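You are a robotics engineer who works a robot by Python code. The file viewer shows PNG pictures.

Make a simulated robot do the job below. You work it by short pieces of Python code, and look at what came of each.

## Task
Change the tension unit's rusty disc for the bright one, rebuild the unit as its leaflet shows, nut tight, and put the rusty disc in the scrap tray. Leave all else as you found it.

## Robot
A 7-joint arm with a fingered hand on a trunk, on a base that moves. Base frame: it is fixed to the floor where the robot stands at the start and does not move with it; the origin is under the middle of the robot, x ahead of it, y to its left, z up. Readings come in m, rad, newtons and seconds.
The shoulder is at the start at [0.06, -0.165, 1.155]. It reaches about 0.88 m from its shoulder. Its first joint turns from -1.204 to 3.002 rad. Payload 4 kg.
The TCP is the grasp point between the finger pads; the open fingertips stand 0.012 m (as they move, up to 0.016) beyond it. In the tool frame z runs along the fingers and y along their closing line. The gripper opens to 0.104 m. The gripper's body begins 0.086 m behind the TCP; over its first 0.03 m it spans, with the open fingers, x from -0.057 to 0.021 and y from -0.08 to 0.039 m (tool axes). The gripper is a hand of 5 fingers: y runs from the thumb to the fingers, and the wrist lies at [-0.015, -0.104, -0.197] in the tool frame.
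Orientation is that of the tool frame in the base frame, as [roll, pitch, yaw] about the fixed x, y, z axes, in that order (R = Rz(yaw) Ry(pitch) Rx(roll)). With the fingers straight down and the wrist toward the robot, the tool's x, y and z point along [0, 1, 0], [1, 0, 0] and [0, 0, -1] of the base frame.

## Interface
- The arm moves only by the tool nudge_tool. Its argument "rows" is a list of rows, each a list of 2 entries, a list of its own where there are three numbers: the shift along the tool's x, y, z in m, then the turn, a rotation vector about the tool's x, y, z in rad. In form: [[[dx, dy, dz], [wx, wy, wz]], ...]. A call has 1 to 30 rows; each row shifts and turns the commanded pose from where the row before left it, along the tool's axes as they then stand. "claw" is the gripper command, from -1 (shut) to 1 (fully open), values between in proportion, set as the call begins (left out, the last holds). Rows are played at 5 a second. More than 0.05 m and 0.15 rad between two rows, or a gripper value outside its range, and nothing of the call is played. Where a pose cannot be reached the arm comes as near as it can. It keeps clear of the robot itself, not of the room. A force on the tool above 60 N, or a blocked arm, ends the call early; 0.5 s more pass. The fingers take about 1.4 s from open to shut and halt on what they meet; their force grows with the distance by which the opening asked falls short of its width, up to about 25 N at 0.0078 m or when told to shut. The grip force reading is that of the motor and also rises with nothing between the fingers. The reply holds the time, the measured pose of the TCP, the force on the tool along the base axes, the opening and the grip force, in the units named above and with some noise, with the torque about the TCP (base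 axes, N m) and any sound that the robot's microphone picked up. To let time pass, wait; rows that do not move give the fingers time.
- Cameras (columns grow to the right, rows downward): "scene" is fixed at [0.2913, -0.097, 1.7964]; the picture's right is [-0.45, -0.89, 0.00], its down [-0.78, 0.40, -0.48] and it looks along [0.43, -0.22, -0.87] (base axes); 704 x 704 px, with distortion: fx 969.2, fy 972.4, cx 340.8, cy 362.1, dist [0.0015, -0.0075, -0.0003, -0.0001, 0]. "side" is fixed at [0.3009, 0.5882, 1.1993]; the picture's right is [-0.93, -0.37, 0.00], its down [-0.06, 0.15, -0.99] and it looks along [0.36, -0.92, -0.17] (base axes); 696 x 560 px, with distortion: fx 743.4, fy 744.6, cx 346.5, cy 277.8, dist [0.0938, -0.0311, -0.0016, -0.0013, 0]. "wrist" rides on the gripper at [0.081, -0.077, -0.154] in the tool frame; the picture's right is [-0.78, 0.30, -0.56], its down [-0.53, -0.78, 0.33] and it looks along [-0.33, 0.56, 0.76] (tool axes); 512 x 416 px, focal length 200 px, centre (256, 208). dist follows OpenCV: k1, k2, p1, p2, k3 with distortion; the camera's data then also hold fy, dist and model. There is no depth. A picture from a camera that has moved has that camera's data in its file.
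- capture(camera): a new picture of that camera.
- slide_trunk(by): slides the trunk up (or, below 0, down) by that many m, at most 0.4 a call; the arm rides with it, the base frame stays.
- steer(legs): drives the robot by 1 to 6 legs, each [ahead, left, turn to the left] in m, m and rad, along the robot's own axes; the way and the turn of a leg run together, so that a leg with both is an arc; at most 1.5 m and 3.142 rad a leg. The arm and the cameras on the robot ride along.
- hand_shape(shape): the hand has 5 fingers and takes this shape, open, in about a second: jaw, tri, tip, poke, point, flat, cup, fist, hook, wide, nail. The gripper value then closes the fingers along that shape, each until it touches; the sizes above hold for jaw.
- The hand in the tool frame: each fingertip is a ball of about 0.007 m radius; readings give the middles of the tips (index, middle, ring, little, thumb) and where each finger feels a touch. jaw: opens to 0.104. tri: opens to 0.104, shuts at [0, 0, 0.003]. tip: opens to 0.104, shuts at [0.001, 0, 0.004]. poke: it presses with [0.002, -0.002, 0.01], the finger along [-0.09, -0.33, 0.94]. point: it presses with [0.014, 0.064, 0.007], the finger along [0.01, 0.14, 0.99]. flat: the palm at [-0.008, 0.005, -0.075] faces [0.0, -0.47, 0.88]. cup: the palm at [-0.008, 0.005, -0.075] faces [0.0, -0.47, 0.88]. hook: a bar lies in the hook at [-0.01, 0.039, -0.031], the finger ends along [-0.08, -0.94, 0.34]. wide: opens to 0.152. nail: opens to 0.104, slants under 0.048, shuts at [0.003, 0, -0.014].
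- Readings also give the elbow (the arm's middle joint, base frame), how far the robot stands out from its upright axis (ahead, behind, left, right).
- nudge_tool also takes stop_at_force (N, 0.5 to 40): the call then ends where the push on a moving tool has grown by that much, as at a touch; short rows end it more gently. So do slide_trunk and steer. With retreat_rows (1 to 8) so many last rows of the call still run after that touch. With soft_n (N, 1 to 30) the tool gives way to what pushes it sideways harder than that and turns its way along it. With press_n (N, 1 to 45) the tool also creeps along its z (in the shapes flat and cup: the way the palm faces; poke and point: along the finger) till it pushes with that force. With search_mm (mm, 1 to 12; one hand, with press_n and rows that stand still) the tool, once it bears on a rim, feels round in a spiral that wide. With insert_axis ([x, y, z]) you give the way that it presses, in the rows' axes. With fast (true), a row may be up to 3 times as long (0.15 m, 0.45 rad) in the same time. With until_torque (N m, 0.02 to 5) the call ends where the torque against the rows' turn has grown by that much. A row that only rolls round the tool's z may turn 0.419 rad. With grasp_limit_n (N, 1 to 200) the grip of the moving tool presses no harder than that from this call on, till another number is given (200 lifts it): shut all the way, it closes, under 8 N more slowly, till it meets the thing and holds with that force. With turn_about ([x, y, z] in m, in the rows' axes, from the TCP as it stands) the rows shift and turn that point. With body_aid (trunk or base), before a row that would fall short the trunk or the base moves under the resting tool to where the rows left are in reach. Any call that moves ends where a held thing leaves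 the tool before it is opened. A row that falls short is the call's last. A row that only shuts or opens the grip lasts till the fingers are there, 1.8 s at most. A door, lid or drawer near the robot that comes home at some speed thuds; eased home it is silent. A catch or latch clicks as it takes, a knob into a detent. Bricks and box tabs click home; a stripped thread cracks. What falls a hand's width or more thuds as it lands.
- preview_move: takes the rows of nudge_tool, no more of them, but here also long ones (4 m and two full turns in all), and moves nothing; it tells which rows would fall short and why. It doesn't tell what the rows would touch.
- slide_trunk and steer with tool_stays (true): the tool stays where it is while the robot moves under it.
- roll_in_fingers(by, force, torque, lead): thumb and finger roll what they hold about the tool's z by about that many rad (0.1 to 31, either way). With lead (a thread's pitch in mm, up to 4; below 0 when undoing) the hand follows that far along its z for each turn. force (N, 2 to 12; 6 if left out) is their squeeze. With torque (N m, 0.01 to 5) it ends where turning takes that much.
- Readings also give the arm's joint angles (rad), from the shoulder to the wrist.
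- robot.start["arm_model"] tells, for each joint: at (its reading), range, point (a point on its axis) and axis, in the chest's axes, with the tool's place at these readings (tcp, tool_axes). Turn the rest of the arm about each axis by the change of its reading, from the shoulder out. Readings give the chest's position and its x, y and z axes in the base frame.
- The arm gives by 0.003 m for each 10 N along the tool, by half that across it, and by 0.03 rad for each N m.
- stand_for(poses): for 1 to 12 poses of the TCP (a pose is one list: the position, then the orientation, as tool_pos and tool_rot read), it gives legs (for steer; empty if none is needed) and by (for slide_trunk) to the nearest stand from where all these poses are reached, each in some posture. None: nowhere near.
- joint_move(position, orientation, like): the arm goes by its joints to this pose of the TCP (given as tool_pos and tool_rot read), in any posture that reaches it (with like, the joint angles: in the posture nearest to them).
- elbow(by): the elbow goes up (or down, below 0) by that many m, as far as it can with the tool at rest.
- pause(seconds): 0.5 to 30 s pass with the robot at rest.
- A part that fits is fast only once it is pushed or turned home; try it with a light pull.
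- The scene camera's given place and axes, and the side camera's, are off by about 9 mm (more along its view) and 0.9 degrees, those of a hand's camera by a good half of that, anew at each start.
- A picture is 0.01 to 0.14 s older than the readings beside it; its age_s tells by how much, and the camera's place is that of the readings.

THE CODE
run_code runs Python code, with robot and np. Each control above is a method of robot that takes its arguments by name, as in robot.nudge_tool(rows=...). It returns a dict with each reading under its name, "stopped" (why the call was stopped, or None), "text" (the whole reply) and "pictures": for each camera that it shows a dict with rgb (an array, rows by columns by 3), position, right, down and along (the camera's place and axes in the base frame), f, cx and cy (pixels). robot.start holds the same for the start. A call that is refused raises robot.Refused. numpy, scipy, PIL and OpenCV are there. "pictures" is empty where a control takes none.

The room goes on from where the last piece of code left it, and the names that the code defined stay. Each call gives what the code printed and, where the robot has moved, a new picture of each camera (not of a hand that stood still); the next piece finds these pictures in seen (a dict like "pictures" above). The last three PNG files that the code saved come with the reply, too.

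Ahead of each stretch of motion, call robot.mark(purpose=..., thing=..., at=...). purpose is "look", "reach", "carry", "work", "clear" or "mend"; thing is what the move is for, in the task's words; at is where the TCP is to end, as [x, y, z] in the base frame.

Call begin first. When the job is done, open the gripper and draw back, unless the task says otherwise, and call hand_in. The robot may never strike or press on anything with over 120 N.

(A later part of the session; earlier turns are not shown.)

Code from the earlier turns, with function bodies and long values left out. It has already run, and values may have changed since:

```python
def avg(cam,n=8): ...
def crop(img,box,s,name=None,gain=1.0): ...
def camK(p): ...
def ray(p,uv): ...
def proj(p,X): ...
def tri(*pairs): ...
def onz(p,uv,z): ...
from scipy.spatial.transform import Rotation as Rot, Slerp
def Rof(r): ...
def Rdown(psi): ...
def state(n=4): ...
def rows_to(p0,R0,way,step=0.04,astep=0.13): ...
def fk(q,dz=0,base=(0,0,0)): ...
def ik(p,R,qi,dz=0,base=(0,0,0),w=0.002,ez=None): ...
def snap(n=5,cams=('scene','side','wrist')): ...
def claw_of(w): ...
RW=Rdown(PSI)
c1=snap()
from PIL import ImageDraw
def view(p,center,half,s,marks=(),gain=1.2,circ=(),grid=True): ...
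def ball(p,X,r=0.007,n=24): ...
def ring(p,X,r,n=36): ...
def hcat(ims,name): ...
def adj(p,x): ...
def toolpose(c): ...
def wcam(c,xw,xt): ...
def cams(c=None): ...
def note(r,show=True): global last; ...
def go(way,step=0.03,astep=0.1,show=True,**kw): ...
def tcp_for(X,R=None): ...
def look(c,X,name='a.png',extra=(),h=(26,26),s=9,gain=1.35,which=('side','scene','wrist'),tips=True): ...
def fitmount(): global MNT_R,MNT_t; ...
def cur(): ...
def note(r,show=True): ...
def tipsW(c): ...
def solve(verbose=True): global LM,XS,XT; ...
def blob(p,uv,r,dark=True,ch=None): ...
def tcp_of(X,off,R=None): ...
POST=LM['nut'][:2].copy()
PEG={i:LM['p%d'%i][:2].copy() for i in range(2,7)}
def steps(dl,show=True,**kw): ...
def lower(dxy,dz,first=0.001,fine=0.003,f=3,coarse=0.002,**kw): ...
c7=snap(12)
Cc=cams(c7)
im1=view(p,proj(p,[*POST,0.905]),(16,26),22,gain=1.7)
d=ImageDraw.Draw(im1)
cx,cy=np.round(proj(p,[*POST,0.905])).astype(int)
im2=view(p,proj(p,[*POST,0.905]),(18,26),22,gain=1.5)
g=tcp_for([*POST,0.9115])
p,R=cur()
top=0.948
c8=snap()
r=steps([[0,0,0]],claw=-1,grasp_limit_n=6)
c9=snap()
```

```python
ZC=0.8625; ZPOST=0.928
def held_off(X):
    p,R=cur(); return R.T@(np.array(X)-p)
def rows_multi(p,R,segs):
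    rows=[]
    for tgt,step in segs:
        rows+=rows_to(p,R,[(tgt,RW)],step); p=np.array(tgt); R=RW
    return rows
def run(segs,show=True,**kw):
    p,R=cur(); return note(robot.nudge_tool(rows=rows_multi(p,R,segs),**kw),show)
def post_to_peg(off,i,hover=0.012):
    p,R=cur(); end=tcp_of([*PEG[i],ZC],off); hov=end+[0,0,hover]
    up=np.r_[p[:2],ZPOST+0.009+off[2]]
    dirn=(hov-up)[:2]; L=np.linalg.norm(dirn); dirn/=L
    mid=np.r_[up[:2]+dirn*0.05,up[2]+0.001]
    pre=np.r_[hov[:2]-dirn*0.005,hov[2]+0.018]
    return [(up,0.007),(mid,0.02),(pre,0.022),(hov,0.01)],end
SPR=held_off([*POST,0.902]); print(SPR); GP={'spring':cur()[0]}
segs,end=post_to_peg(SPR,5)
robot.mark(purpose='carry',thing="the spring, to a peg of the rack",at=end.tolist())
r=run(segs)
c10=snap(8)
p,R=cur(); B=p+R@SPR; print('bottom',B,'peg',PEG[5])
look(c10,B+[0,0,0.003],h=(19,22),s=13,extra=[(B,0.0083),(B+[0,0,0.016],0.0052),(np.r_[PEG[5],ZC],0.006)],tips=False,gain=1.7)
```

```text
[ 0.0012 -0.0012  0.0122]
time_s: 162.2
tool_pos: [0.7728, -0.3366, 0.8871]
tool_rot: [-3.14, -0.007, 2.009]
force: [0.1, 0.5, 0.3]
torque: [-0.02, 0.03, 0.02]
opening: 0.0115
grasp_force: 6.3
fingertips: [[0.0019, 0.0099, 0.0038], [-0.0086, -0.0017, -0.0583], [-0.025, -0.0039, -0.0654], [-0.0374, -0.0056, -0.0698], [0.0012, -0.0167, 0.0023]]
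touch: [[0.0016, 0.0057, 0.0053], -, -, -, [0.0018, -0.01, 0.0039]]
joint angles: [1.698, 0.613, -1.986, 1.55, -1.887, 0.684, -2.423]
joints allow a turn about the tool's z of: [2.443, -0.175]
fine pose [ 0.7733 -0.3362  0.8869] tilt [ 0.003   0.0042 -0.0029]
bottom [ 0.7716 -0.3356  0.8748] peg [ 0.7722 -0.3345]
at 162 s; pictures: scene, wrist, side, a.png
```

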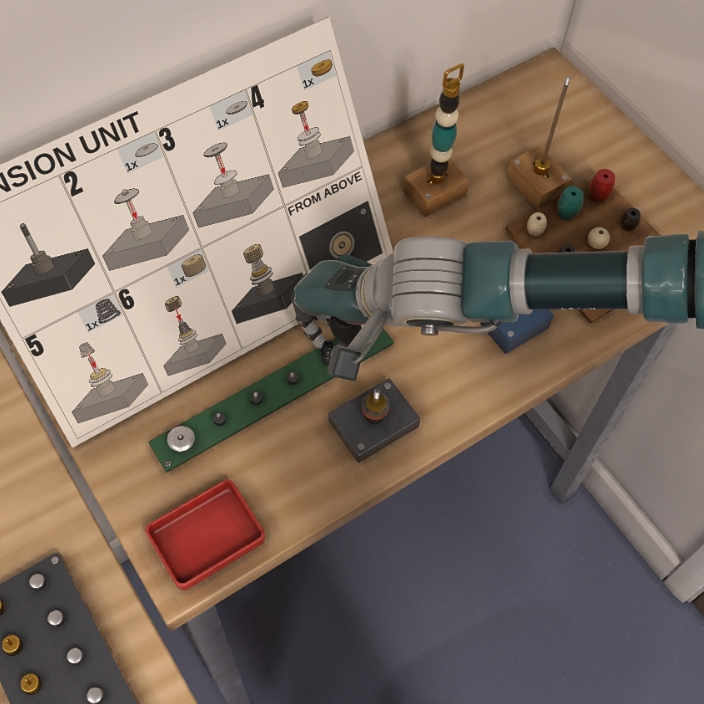

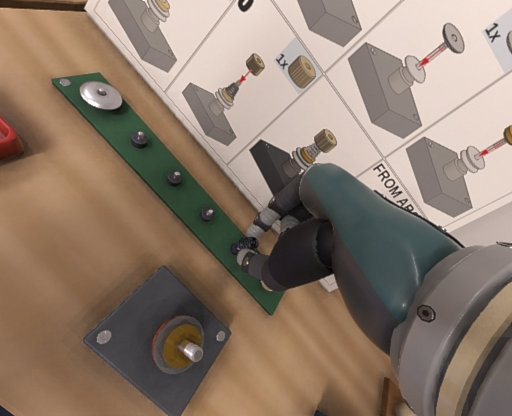

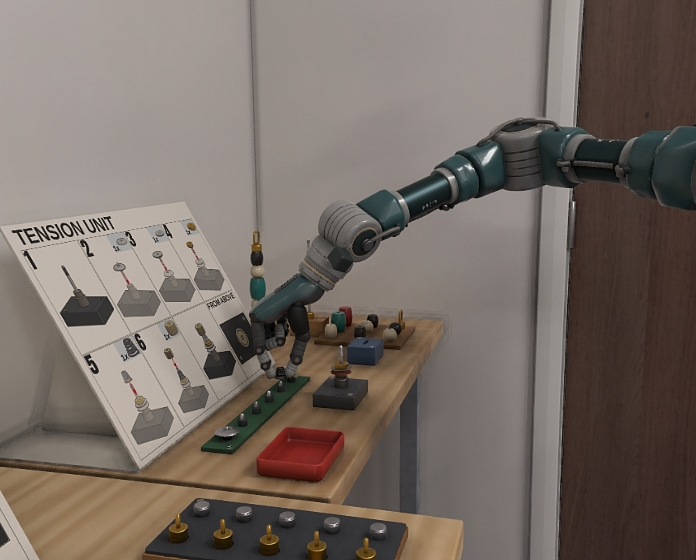

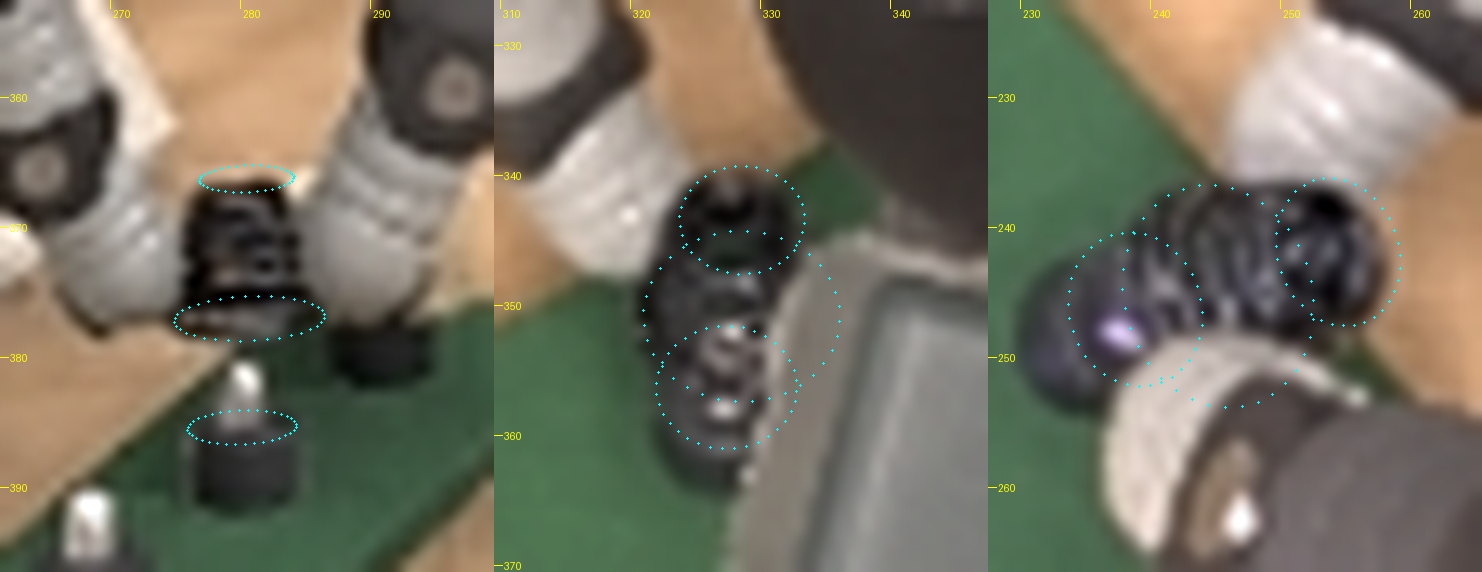

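```python
r=lower([0.0,0.0005],0.0128,f=2.5)
c11=snap(6)
B=np.r_[PEG[5],ZC]
look(c11,B+[0,0,0.005],h=(19,22),s=13,extra=[(B,0.0083),(B+[0,0,0.016],0.0052)],tips=False,gain=1.7)
```

```text
time_s: 165.0
tool_pos: [0.7734, -0.335, 0.875]
tool_rot: [-3.14, -0.007, 2.009]
force: [-0.1, -0.9, 0.1]
mean force: [0.62, -0.19, 2.37]
torque: [-0.01, 0.0, 0.01]
opening: 0.0112
grasp_force: 6.2
fingertips: [[0.0019, 0.0099, 0.0038], [-0.0086, -0.0017, -0.0583], [-0.025, -0.0039, -0.0654], [-0.0374, -0.0056, -0.0698], [0.0014, -0.0154, 0.0025]]
touch: [[0.0011, 0.0048, 0.005], -, -, -, [0.0019, -0.0096, 0.0042]]
joint angles: [1.677, 0.607, -1.99, 1.539, -1.908, 0.67, -2.41]
joints allow a turn about the tool's z of: [2.443, -0.175]
stopped in row 11: the force on the tool changed by as much as was asked; the commanded pose now lies on the row's line, as far along as the tool got
STOPPED: stopped in row 11: the force on the tool changed by as much as was asked; the commanded pose now lies on the row's line, as far along as the tool got
fine pose [ 0.7739 -0.334   0.8754] tilt [ 0.0013  0.0064 -0.003 ]
at 165 s; pictures: scene, wrist, side, a.png
```

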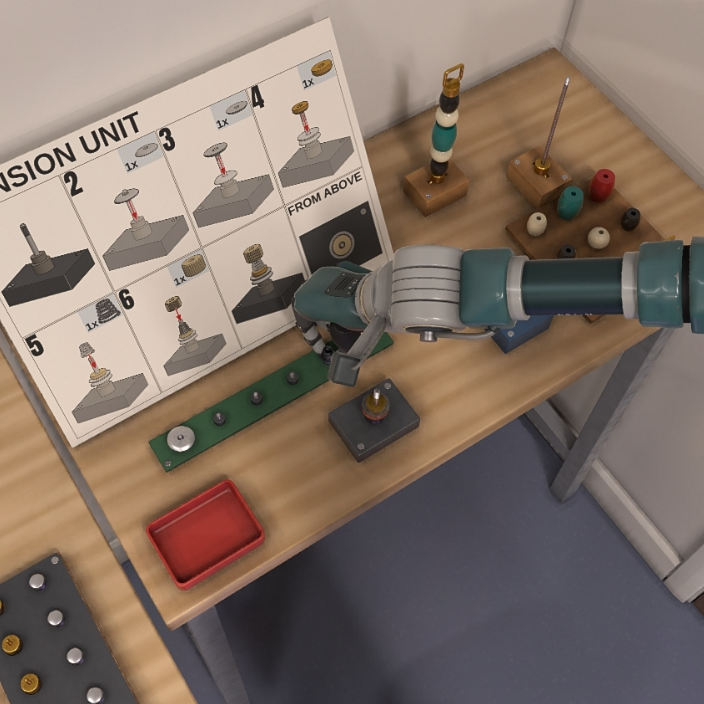

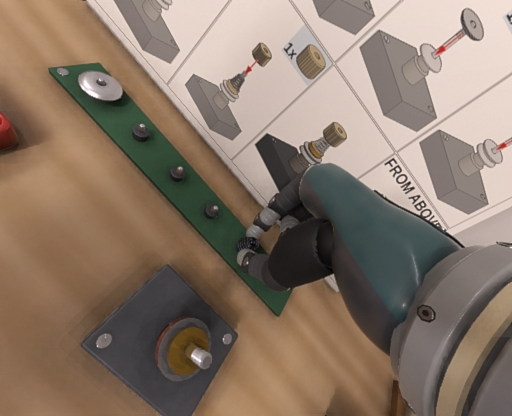

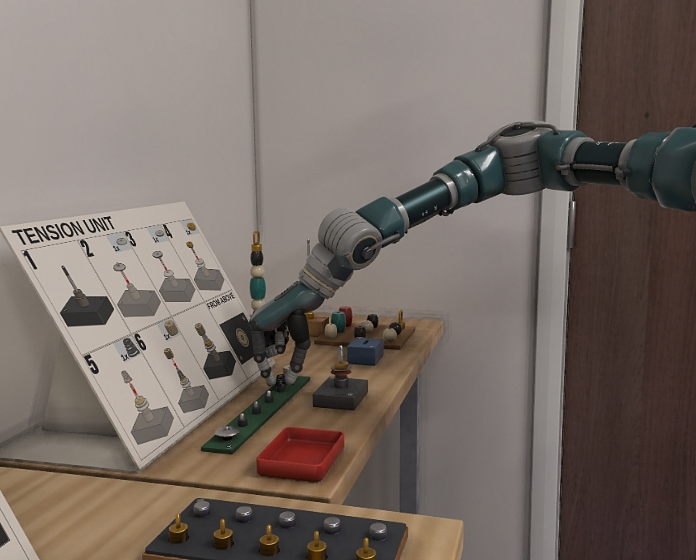

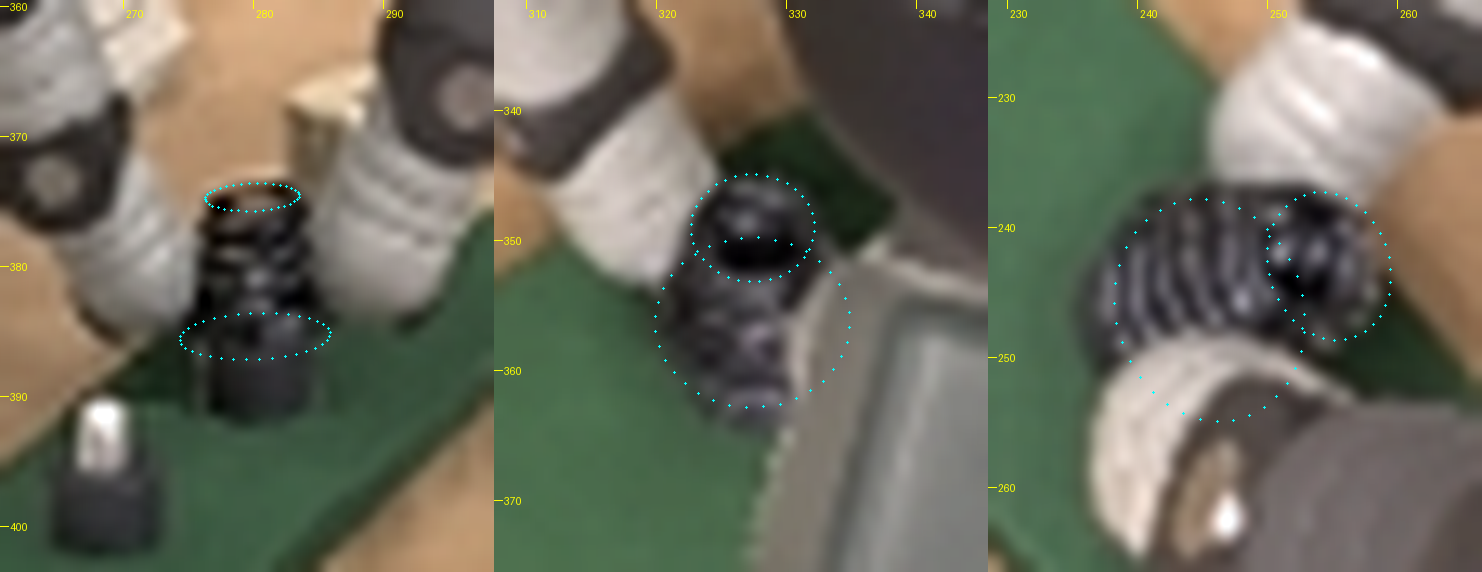

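```python
c11=snap(12); Cc=cams(c11)
def ladder(p,xy,zc,h=(16,22),s=24,gain=1.7,zs=None,circ=()):
    im1=view(p,proj(p,[*xy,zc]),h,s,gain=gain,circ=circ)
    d=ImageDraw.Draw(im1); cx,cy=np.round(proj(p,[*xy,zc])).astype(int)
    for z in (zs if zs is not None else np.arange(round(zc-0.02,3),zc+0.021,0.005)):
        uv=proj(p,[*xy,z]); x=(uv[0]+0.5-cx+h[0])*s; y=(uv[1]+0.5-cy+h[1])*s
        d.line([x-6,y,x+6,y],fill=(0,255,0)); d.text((im1.width-40,y-5),'%.3f'%z,fill=(0,255,0)); d.line([im1.width-60,y,im1.width-45,y],fill=(0,255,0))
    return im1
p=Cc['side']
mod=[(0.902,0.01),(0.897,0.01),(0.897,0.0145),(0.889,0.0145)]
im1=ladder(p,POST,0.900,circ=[ring(p,[*POST,z],r_) for z,r_ in mod])
p=Cc['scene']; im2=view(p,proj(p,[*POST,0.900]),(18,22),24,gain=1.5,circ=[ring(p,[*POST,z],r_) for z,r_ in mod])
hcat([im1,im2],'a.png')
p=Cc['wrist'];view(p,(185,350),(40,38),13,gain=1.6,circ=[ring(p,[*POST,z],r_) for z,r_ in mod+[(0.928,0.002)]]).save('b.png')
view(Cc['wrist'],(440,75),(70,75),7,gain=1.0).save('c.png')
```

```text
at 165 s; pictures: a.png, b.png, c.png
```

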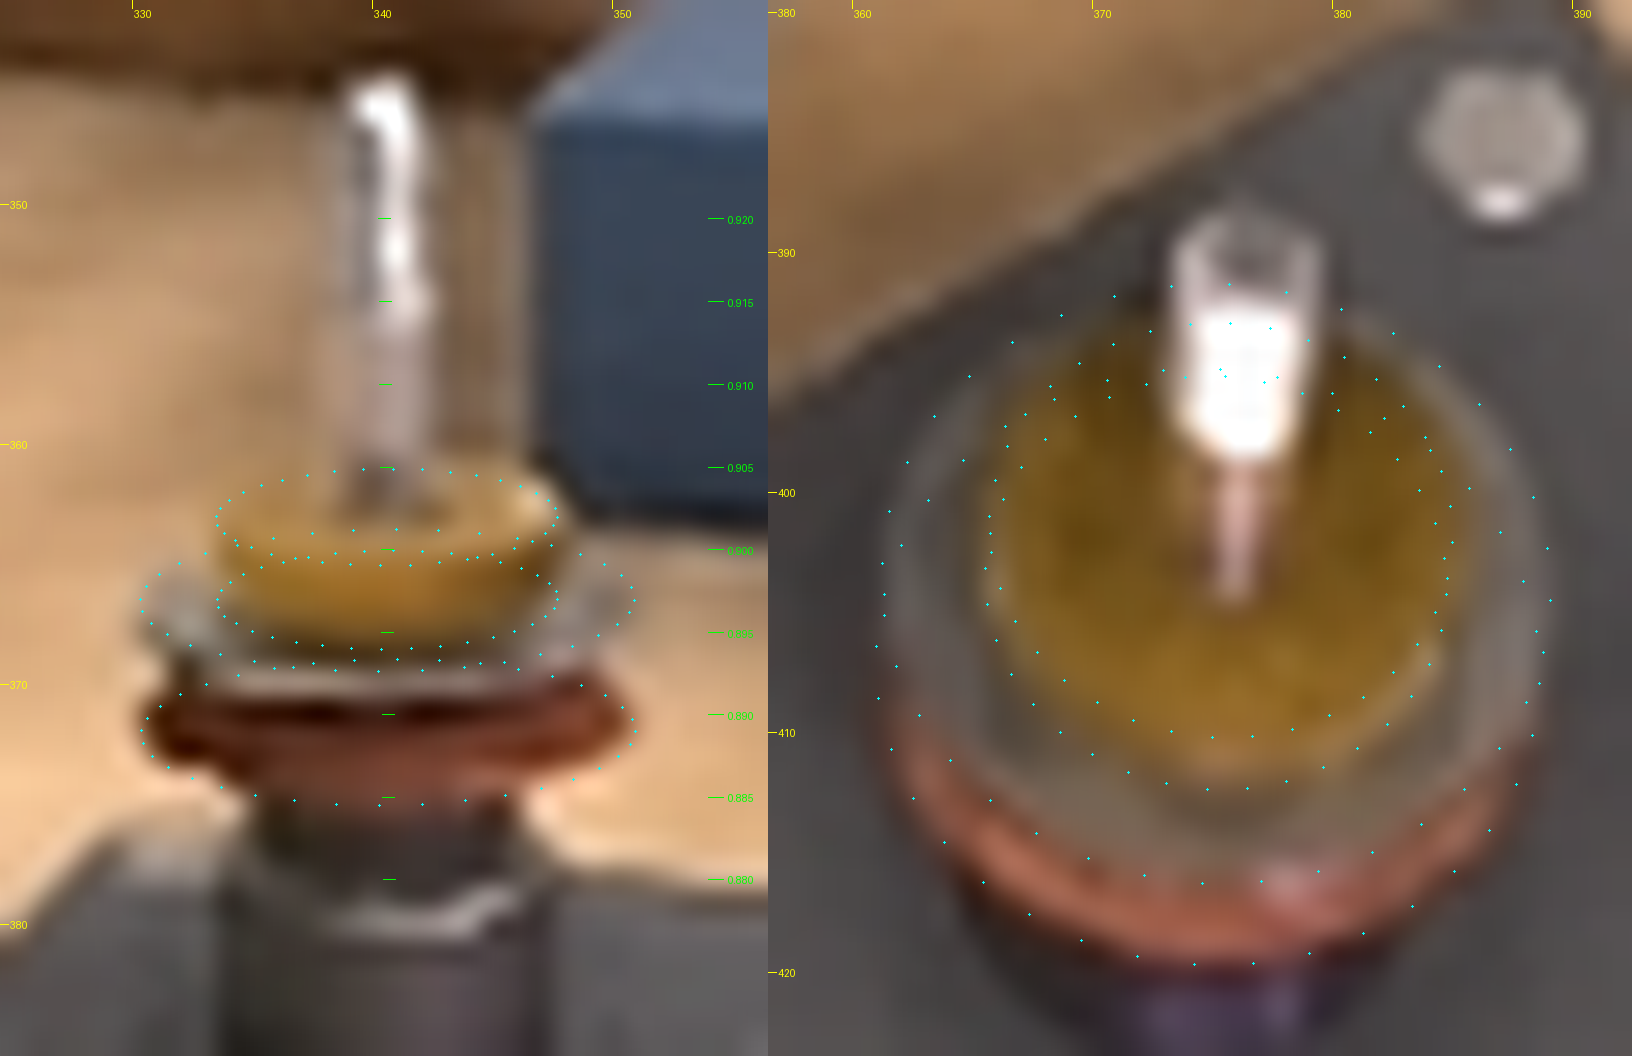

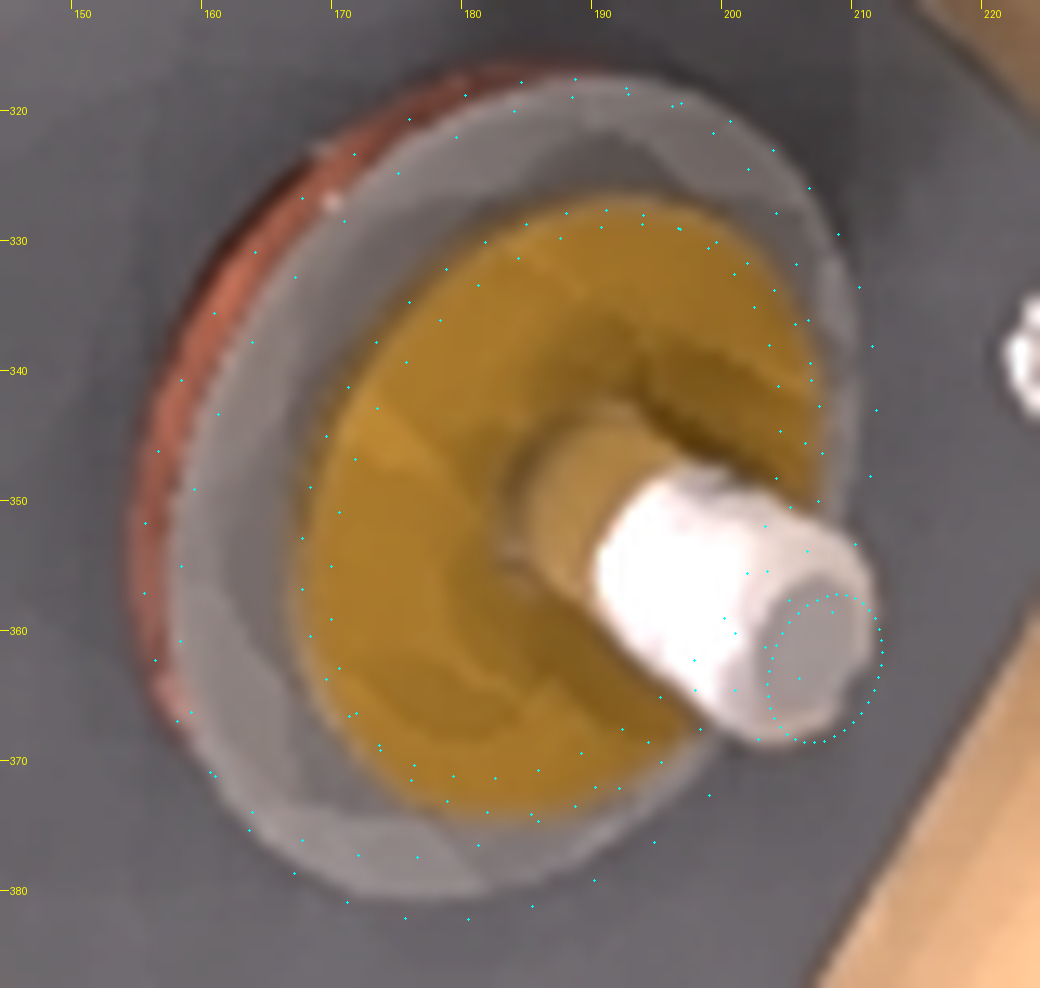

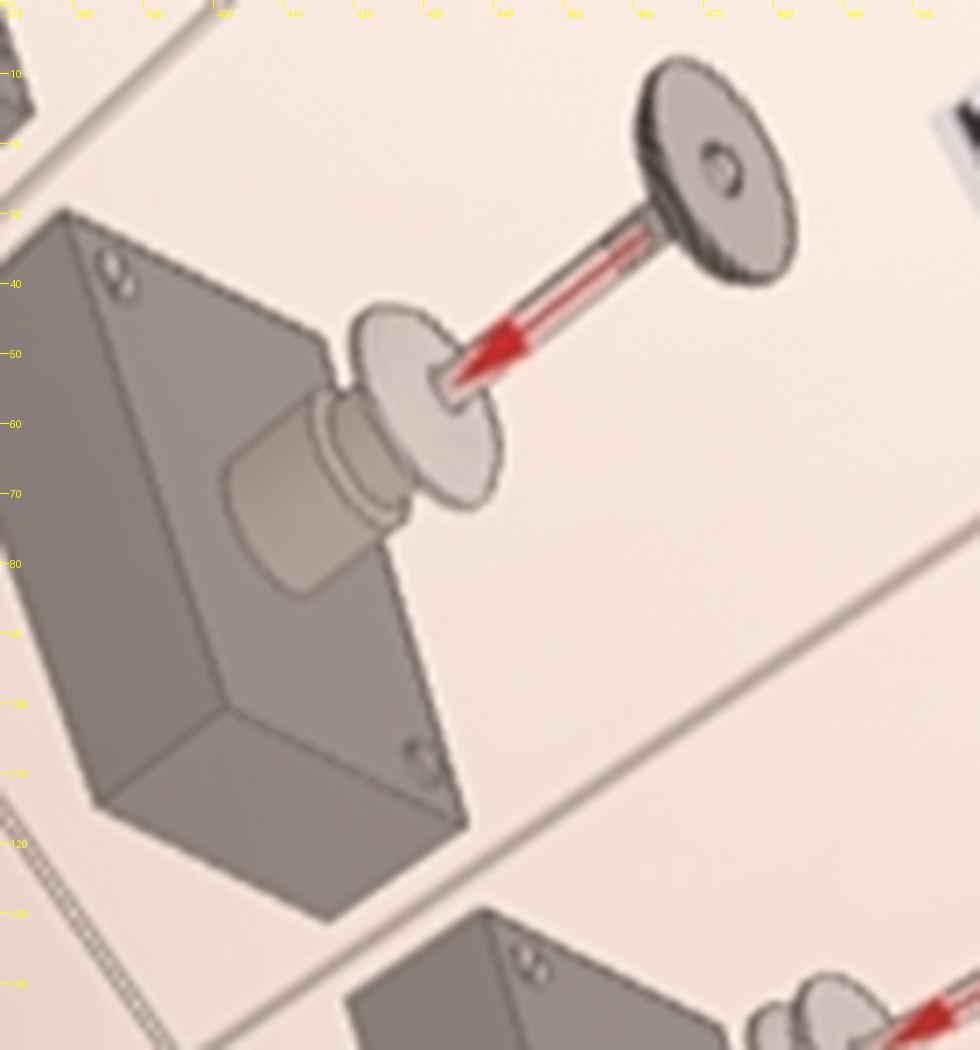

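```python
Cc=cams(c1); p,R=toolpose(c1)
X,e=tri((Cc['side'],(339.6,286.2)),(Cc['scene'],(370.5,357.5)),(Cc['wrist'],(277.7,232.3)))
print(R.T@(X-p),e)
X,e=tri((Cc['side'],(316.3,303.9)),(Cc['scene'],(341,359.5))); print('index DIP',R.T@(X-p),e)
for c,nm in ((c8,'a.png'),(c9,'b.png'),(c11,'c.png')):
    p,R=toolpose(c); ax=[p+R@np.array([0.0007,-0.0005,-z]) for z in (0.02,0.028,0.035)]
    look(c,p+[0,0,0.022],nm,h=(32,32),s=8,extra=[(x,0.003) for x in ax],tips=False,gain=1.7)
```

```text
[-0.0021  0.0031 -0.0313] [0.00046371976496972723, 0.00037886087483335584, 0.00011588470251536937]
index DIP [ 0.0058  0.0333 -0.0082] [0.002550736499397928, 0.002550736499397825]
at 165 s; pictures: a.png, b.png, c.png
```

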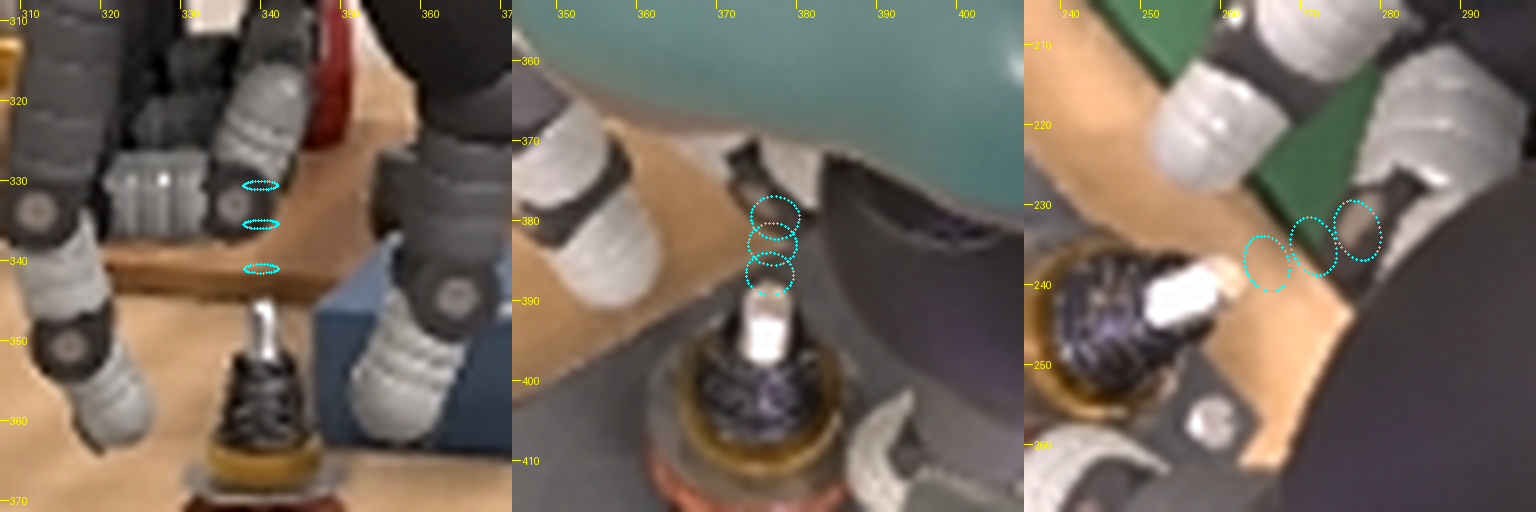

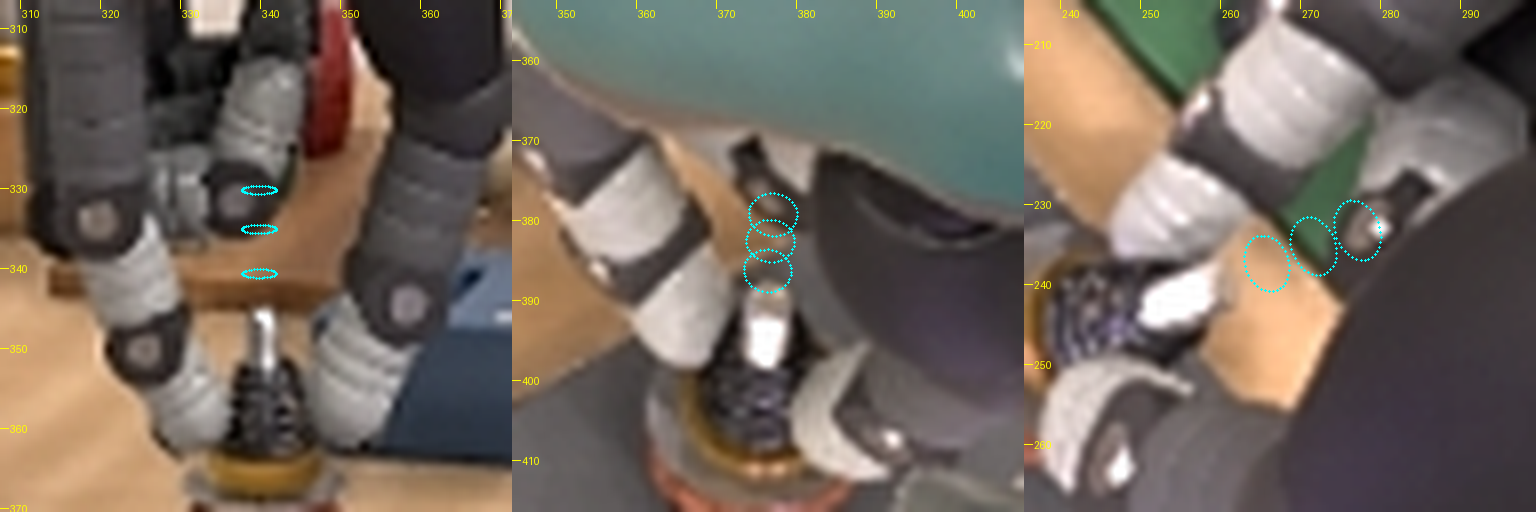

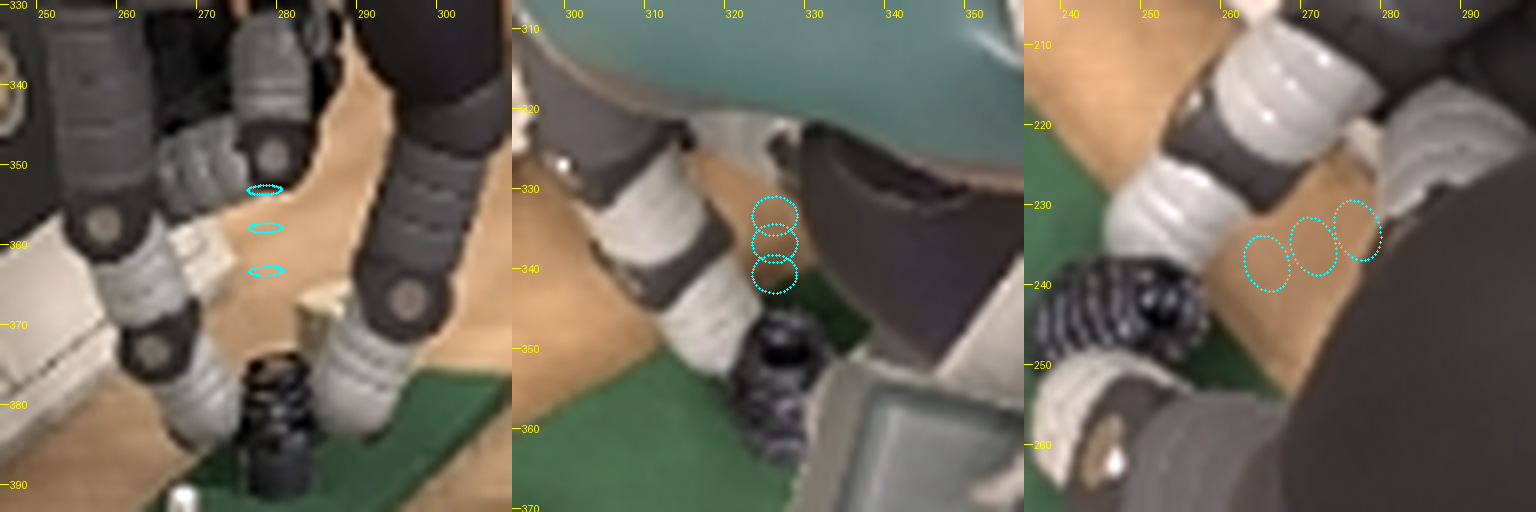

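```python
def peg_to_post(g,lift=0.02,top=0.948):
    p,R=cur()
    return [(p+[0,0,lift],0.015),(np.r_[p[:2]*0.72+g[:2]*0.28,top-0.018],0.022),(np.r_[p[:2]*0.3+g[:2]*0.7,top],0.022),(np.r_[g[:2],top-0.003],0.018),(g+[0,0,0.008],0.015),(g,0.004)]
robot.mark(purpose='clear',thing='the spring',at=(cur()[0]+[0,0,0.02]).tolist())
r=steps([[0,0,0]],claw=claw_of(0.031),show=False)
print(r['opening'],r['force'])
GOFF=np.array([0.0007,-0.0006,0.0035])
g=tcp_for([*POST,0.9048])
robot.mark(purpose='reach',thing="the washer",at=g.tolist())
r=run(peg_to_post(g))
c12=snap(8); print(g)
look(c12,[*POST,0.905],h=(26,22),s=9.5,extra=[([*POST,0.902],0.0103)],gain=1.6)
p,R=cur(); print('post in tool',R.T@(np.r_[POST,0.902]-p))
```

```text
0.0303 [-0.1, 0.0, -0.1]
time_s: 169.9
tool_pos: [0.6826, -0.3466, 0.9085]
tool_rot: [3.138, -0.001, 2.008]
force: [-0.1, -0.6, 0.4]
torque: [0.0, 0.01, -0.02]
opening: 0.0303
grasp_force: 0.1
fingertips: [[0.0008, 0.0216, 0.0033], [-0.0089, -0.004, -0.0461], [-0.0246, -0.0065, -0.0551], [-0.0369, -0.0089, -0.0624], [0.0, -0.0238, 0.0034]]
joint angles: [1.756, 0.806, -1.974, 1.944, -2.093, 0.819, -2.185]
joints allow a turn about the tool's z of: [5.76, -0.349]
fine pose [ 0.6826 -0.3471  0.9076] tilt [-0.0031 -0.0001 -0.0022]
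[ 0.6827 -0.3455  0.9083]
post in tool [0.0021 0.0002 0.0056]
at 170 s; pictures: scene, wrist, side, a.png
```

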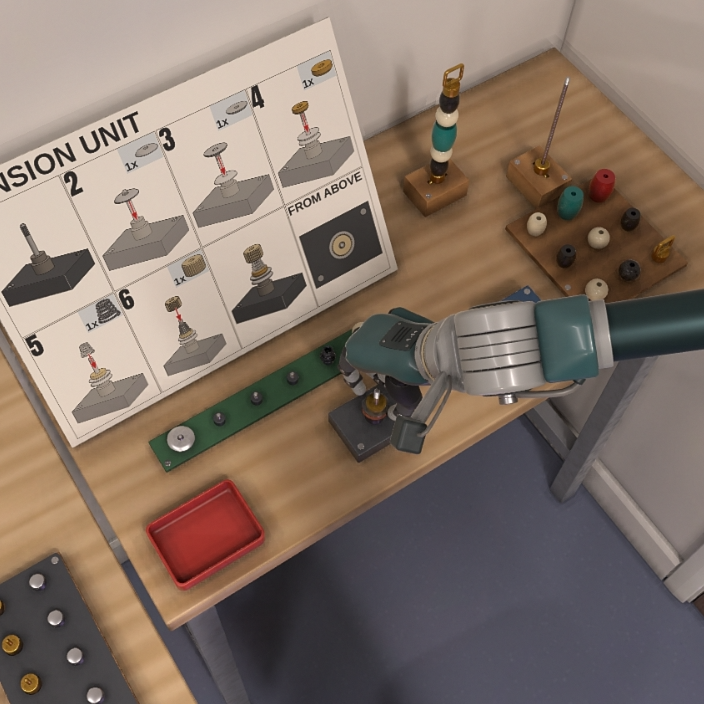

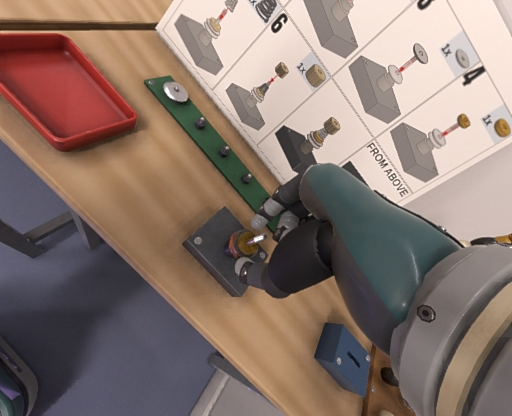

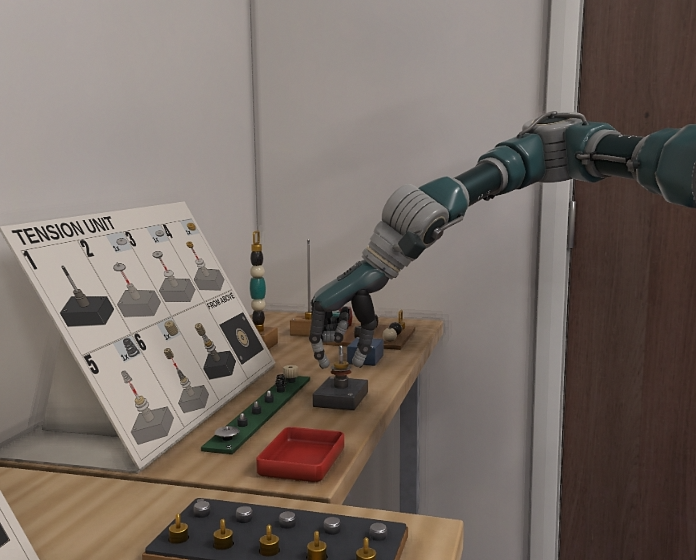

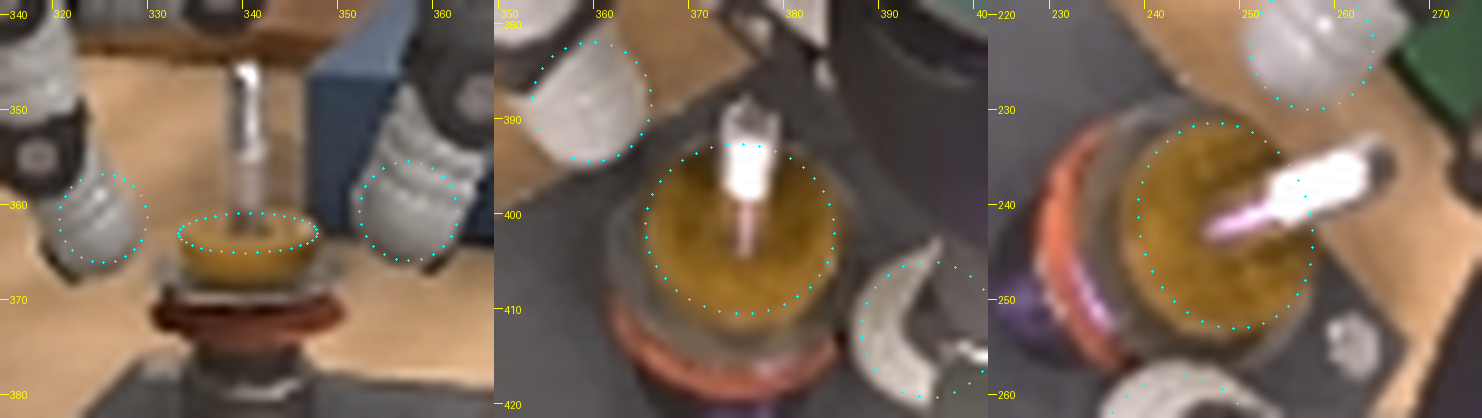

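```python
p,R=cur()
d=R@np.array([0.0011,0.0004,0.0003])
r=steps([d,[0,0,0],[0,0,0],[0,0,0],[0,0,0]],claw=-1,grasp_limit_n=5)
c13=snap(8)
look(c13,[*POST,0.905],h=(26,22),s=9.5,extra=[([*POST,0.902],0.0103)],gain=1.6)
p,R=cur(); print('post in tool',R.T@(np.r_[POST,0.902]-p))
```

```text
time_s: 171.4
tool_pos: [0.6825, -0.3449, 0.9075]
tool_rot: [3.138, -0.001, 2.008]
force: [1.4, 1.1, 1.1]
mean force: [0.73, 0.42, 0.35]
torque: [-0.01, -0.01, 0.03]
opening: 0.0187
grasp_force: 5.6
fingertips: [[-0.0004, 0.0142, 0.0038], [-0.0074, -0.004, -0.0517], [-0.0253, -0.0068, -0.0605], [-0.0364, -0.0078, -0.0676], [-0.0006, -0.0168, 0.0022]]
touch: [[-0.0003, 0.0097, 0.0046], -, -, -, [0.0012, -0.0123, 0.0057]]
joint angles: [1.756, 0.803, -1.972, 1.946, -2.096, 0.822, -2.18]
joints allow a turn about the tool's z of: [5.585, -0.349]
fine pose [ 0.6826 -0.3469  0.9071] tilt [-0.0014  0.0021 -0.001 ]
post in tool [0.0019 0.0001 0.0051]
at 171 s; pictures: scene, wrist, side, a.png
```

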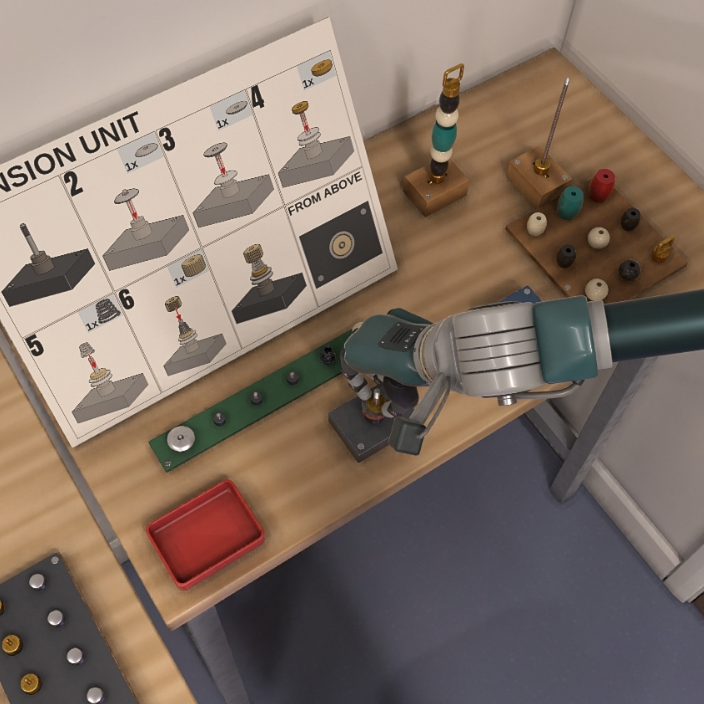

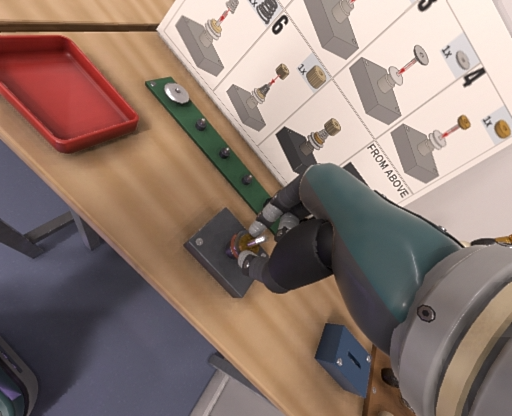

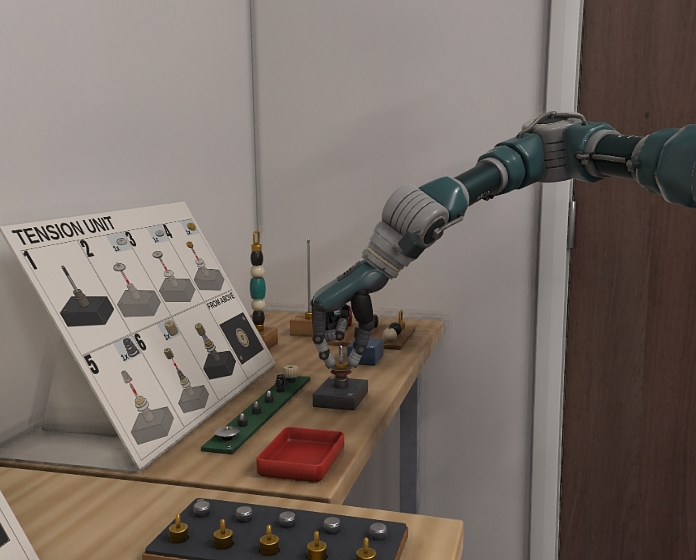

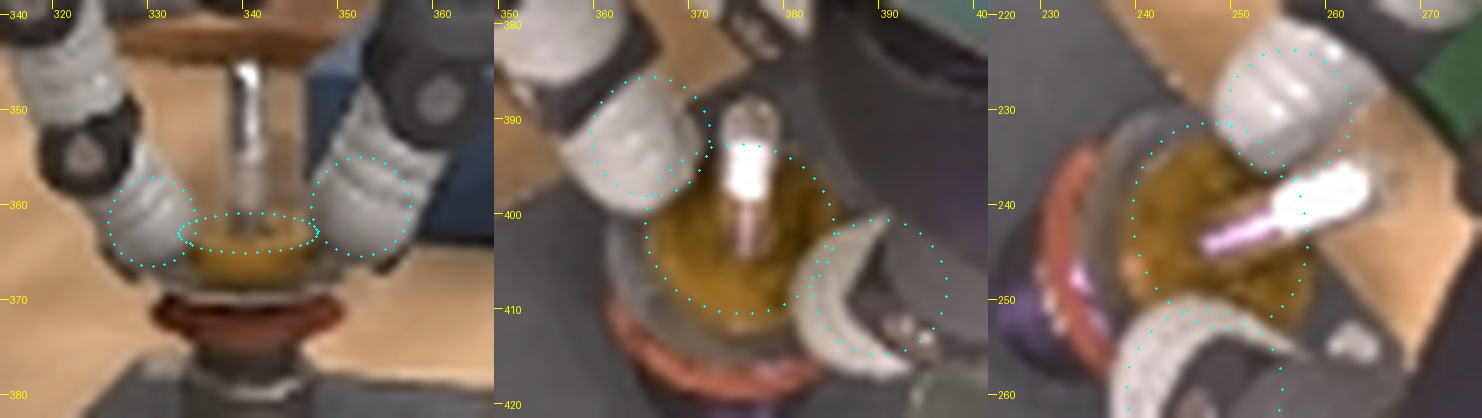

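```python
def camp(): return toolpose({'wrist':robot.capture(camera='wrist')['pictures']['wrist']})
def cur():
    p,R=camp(); R2=Rot.from_matrix([R,Rof(last['tool_rot'])]).mean().as_matrix()
    return 0.5*(p+np.array(last['tool_pos'])),R2
WSH=held_off([*POST,0.897]); print(WSH); GP['washer']=cur()[0]
robot.mark(purpose='carry',thing="the washer, to a peg of the rack",at=tcp_of([*PEG[4],ZC],WSH).tolist())
r=steps([[0,0,0.003]]+[[0,0,0.005]]*4,grasp_limit_n=6)
c14=snap(8)
p,R=cur(); B=p+R@WSH
look(c14,B+[0,0,0.003],h=(22,22),s=11,extra=[(B,0.0103),(B+[0,0,0.005],0.0103)],gain=1.6,tips=False)
```

```text
[ 0.001  -0.0003  0.0103]
time_s: 172.9
tool_pos: [0.683, -0.3458, 0.9318]
tool_rot: [3.138, -0.001, 2.008]
force: [0.9, 0.1, 0.0]
torque: [-0.01, 0.01, 0.01]
opening: 0.011
grasp_force: 6.5
fingertips: [[0.0018, 0.0073, 0.0033], [-0.0094, -0.0031, -0.0567], [-0.025, -0.005, -0.0635], [-0.035, -0.0055, -0.0694], [0.0002, -0.0104, 0.0012]]
touch: [[0.0012, 0.0021, 0.0035], -, -, -, [0.0003, -0.0031, 0.0037]]
joint angles: [1.799, 0.812, -1.953, 1.955, -2.032, 0.85, -2.215]
joints allow a turn about the tool's z of: [5.76, -0.349]
fine pose [ 0.6822 -0.3458  0.9315] tilt [-0.0033  0.0006 -0.0008]
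at 173 s; pictures: scene, wrist, side, a.png
```

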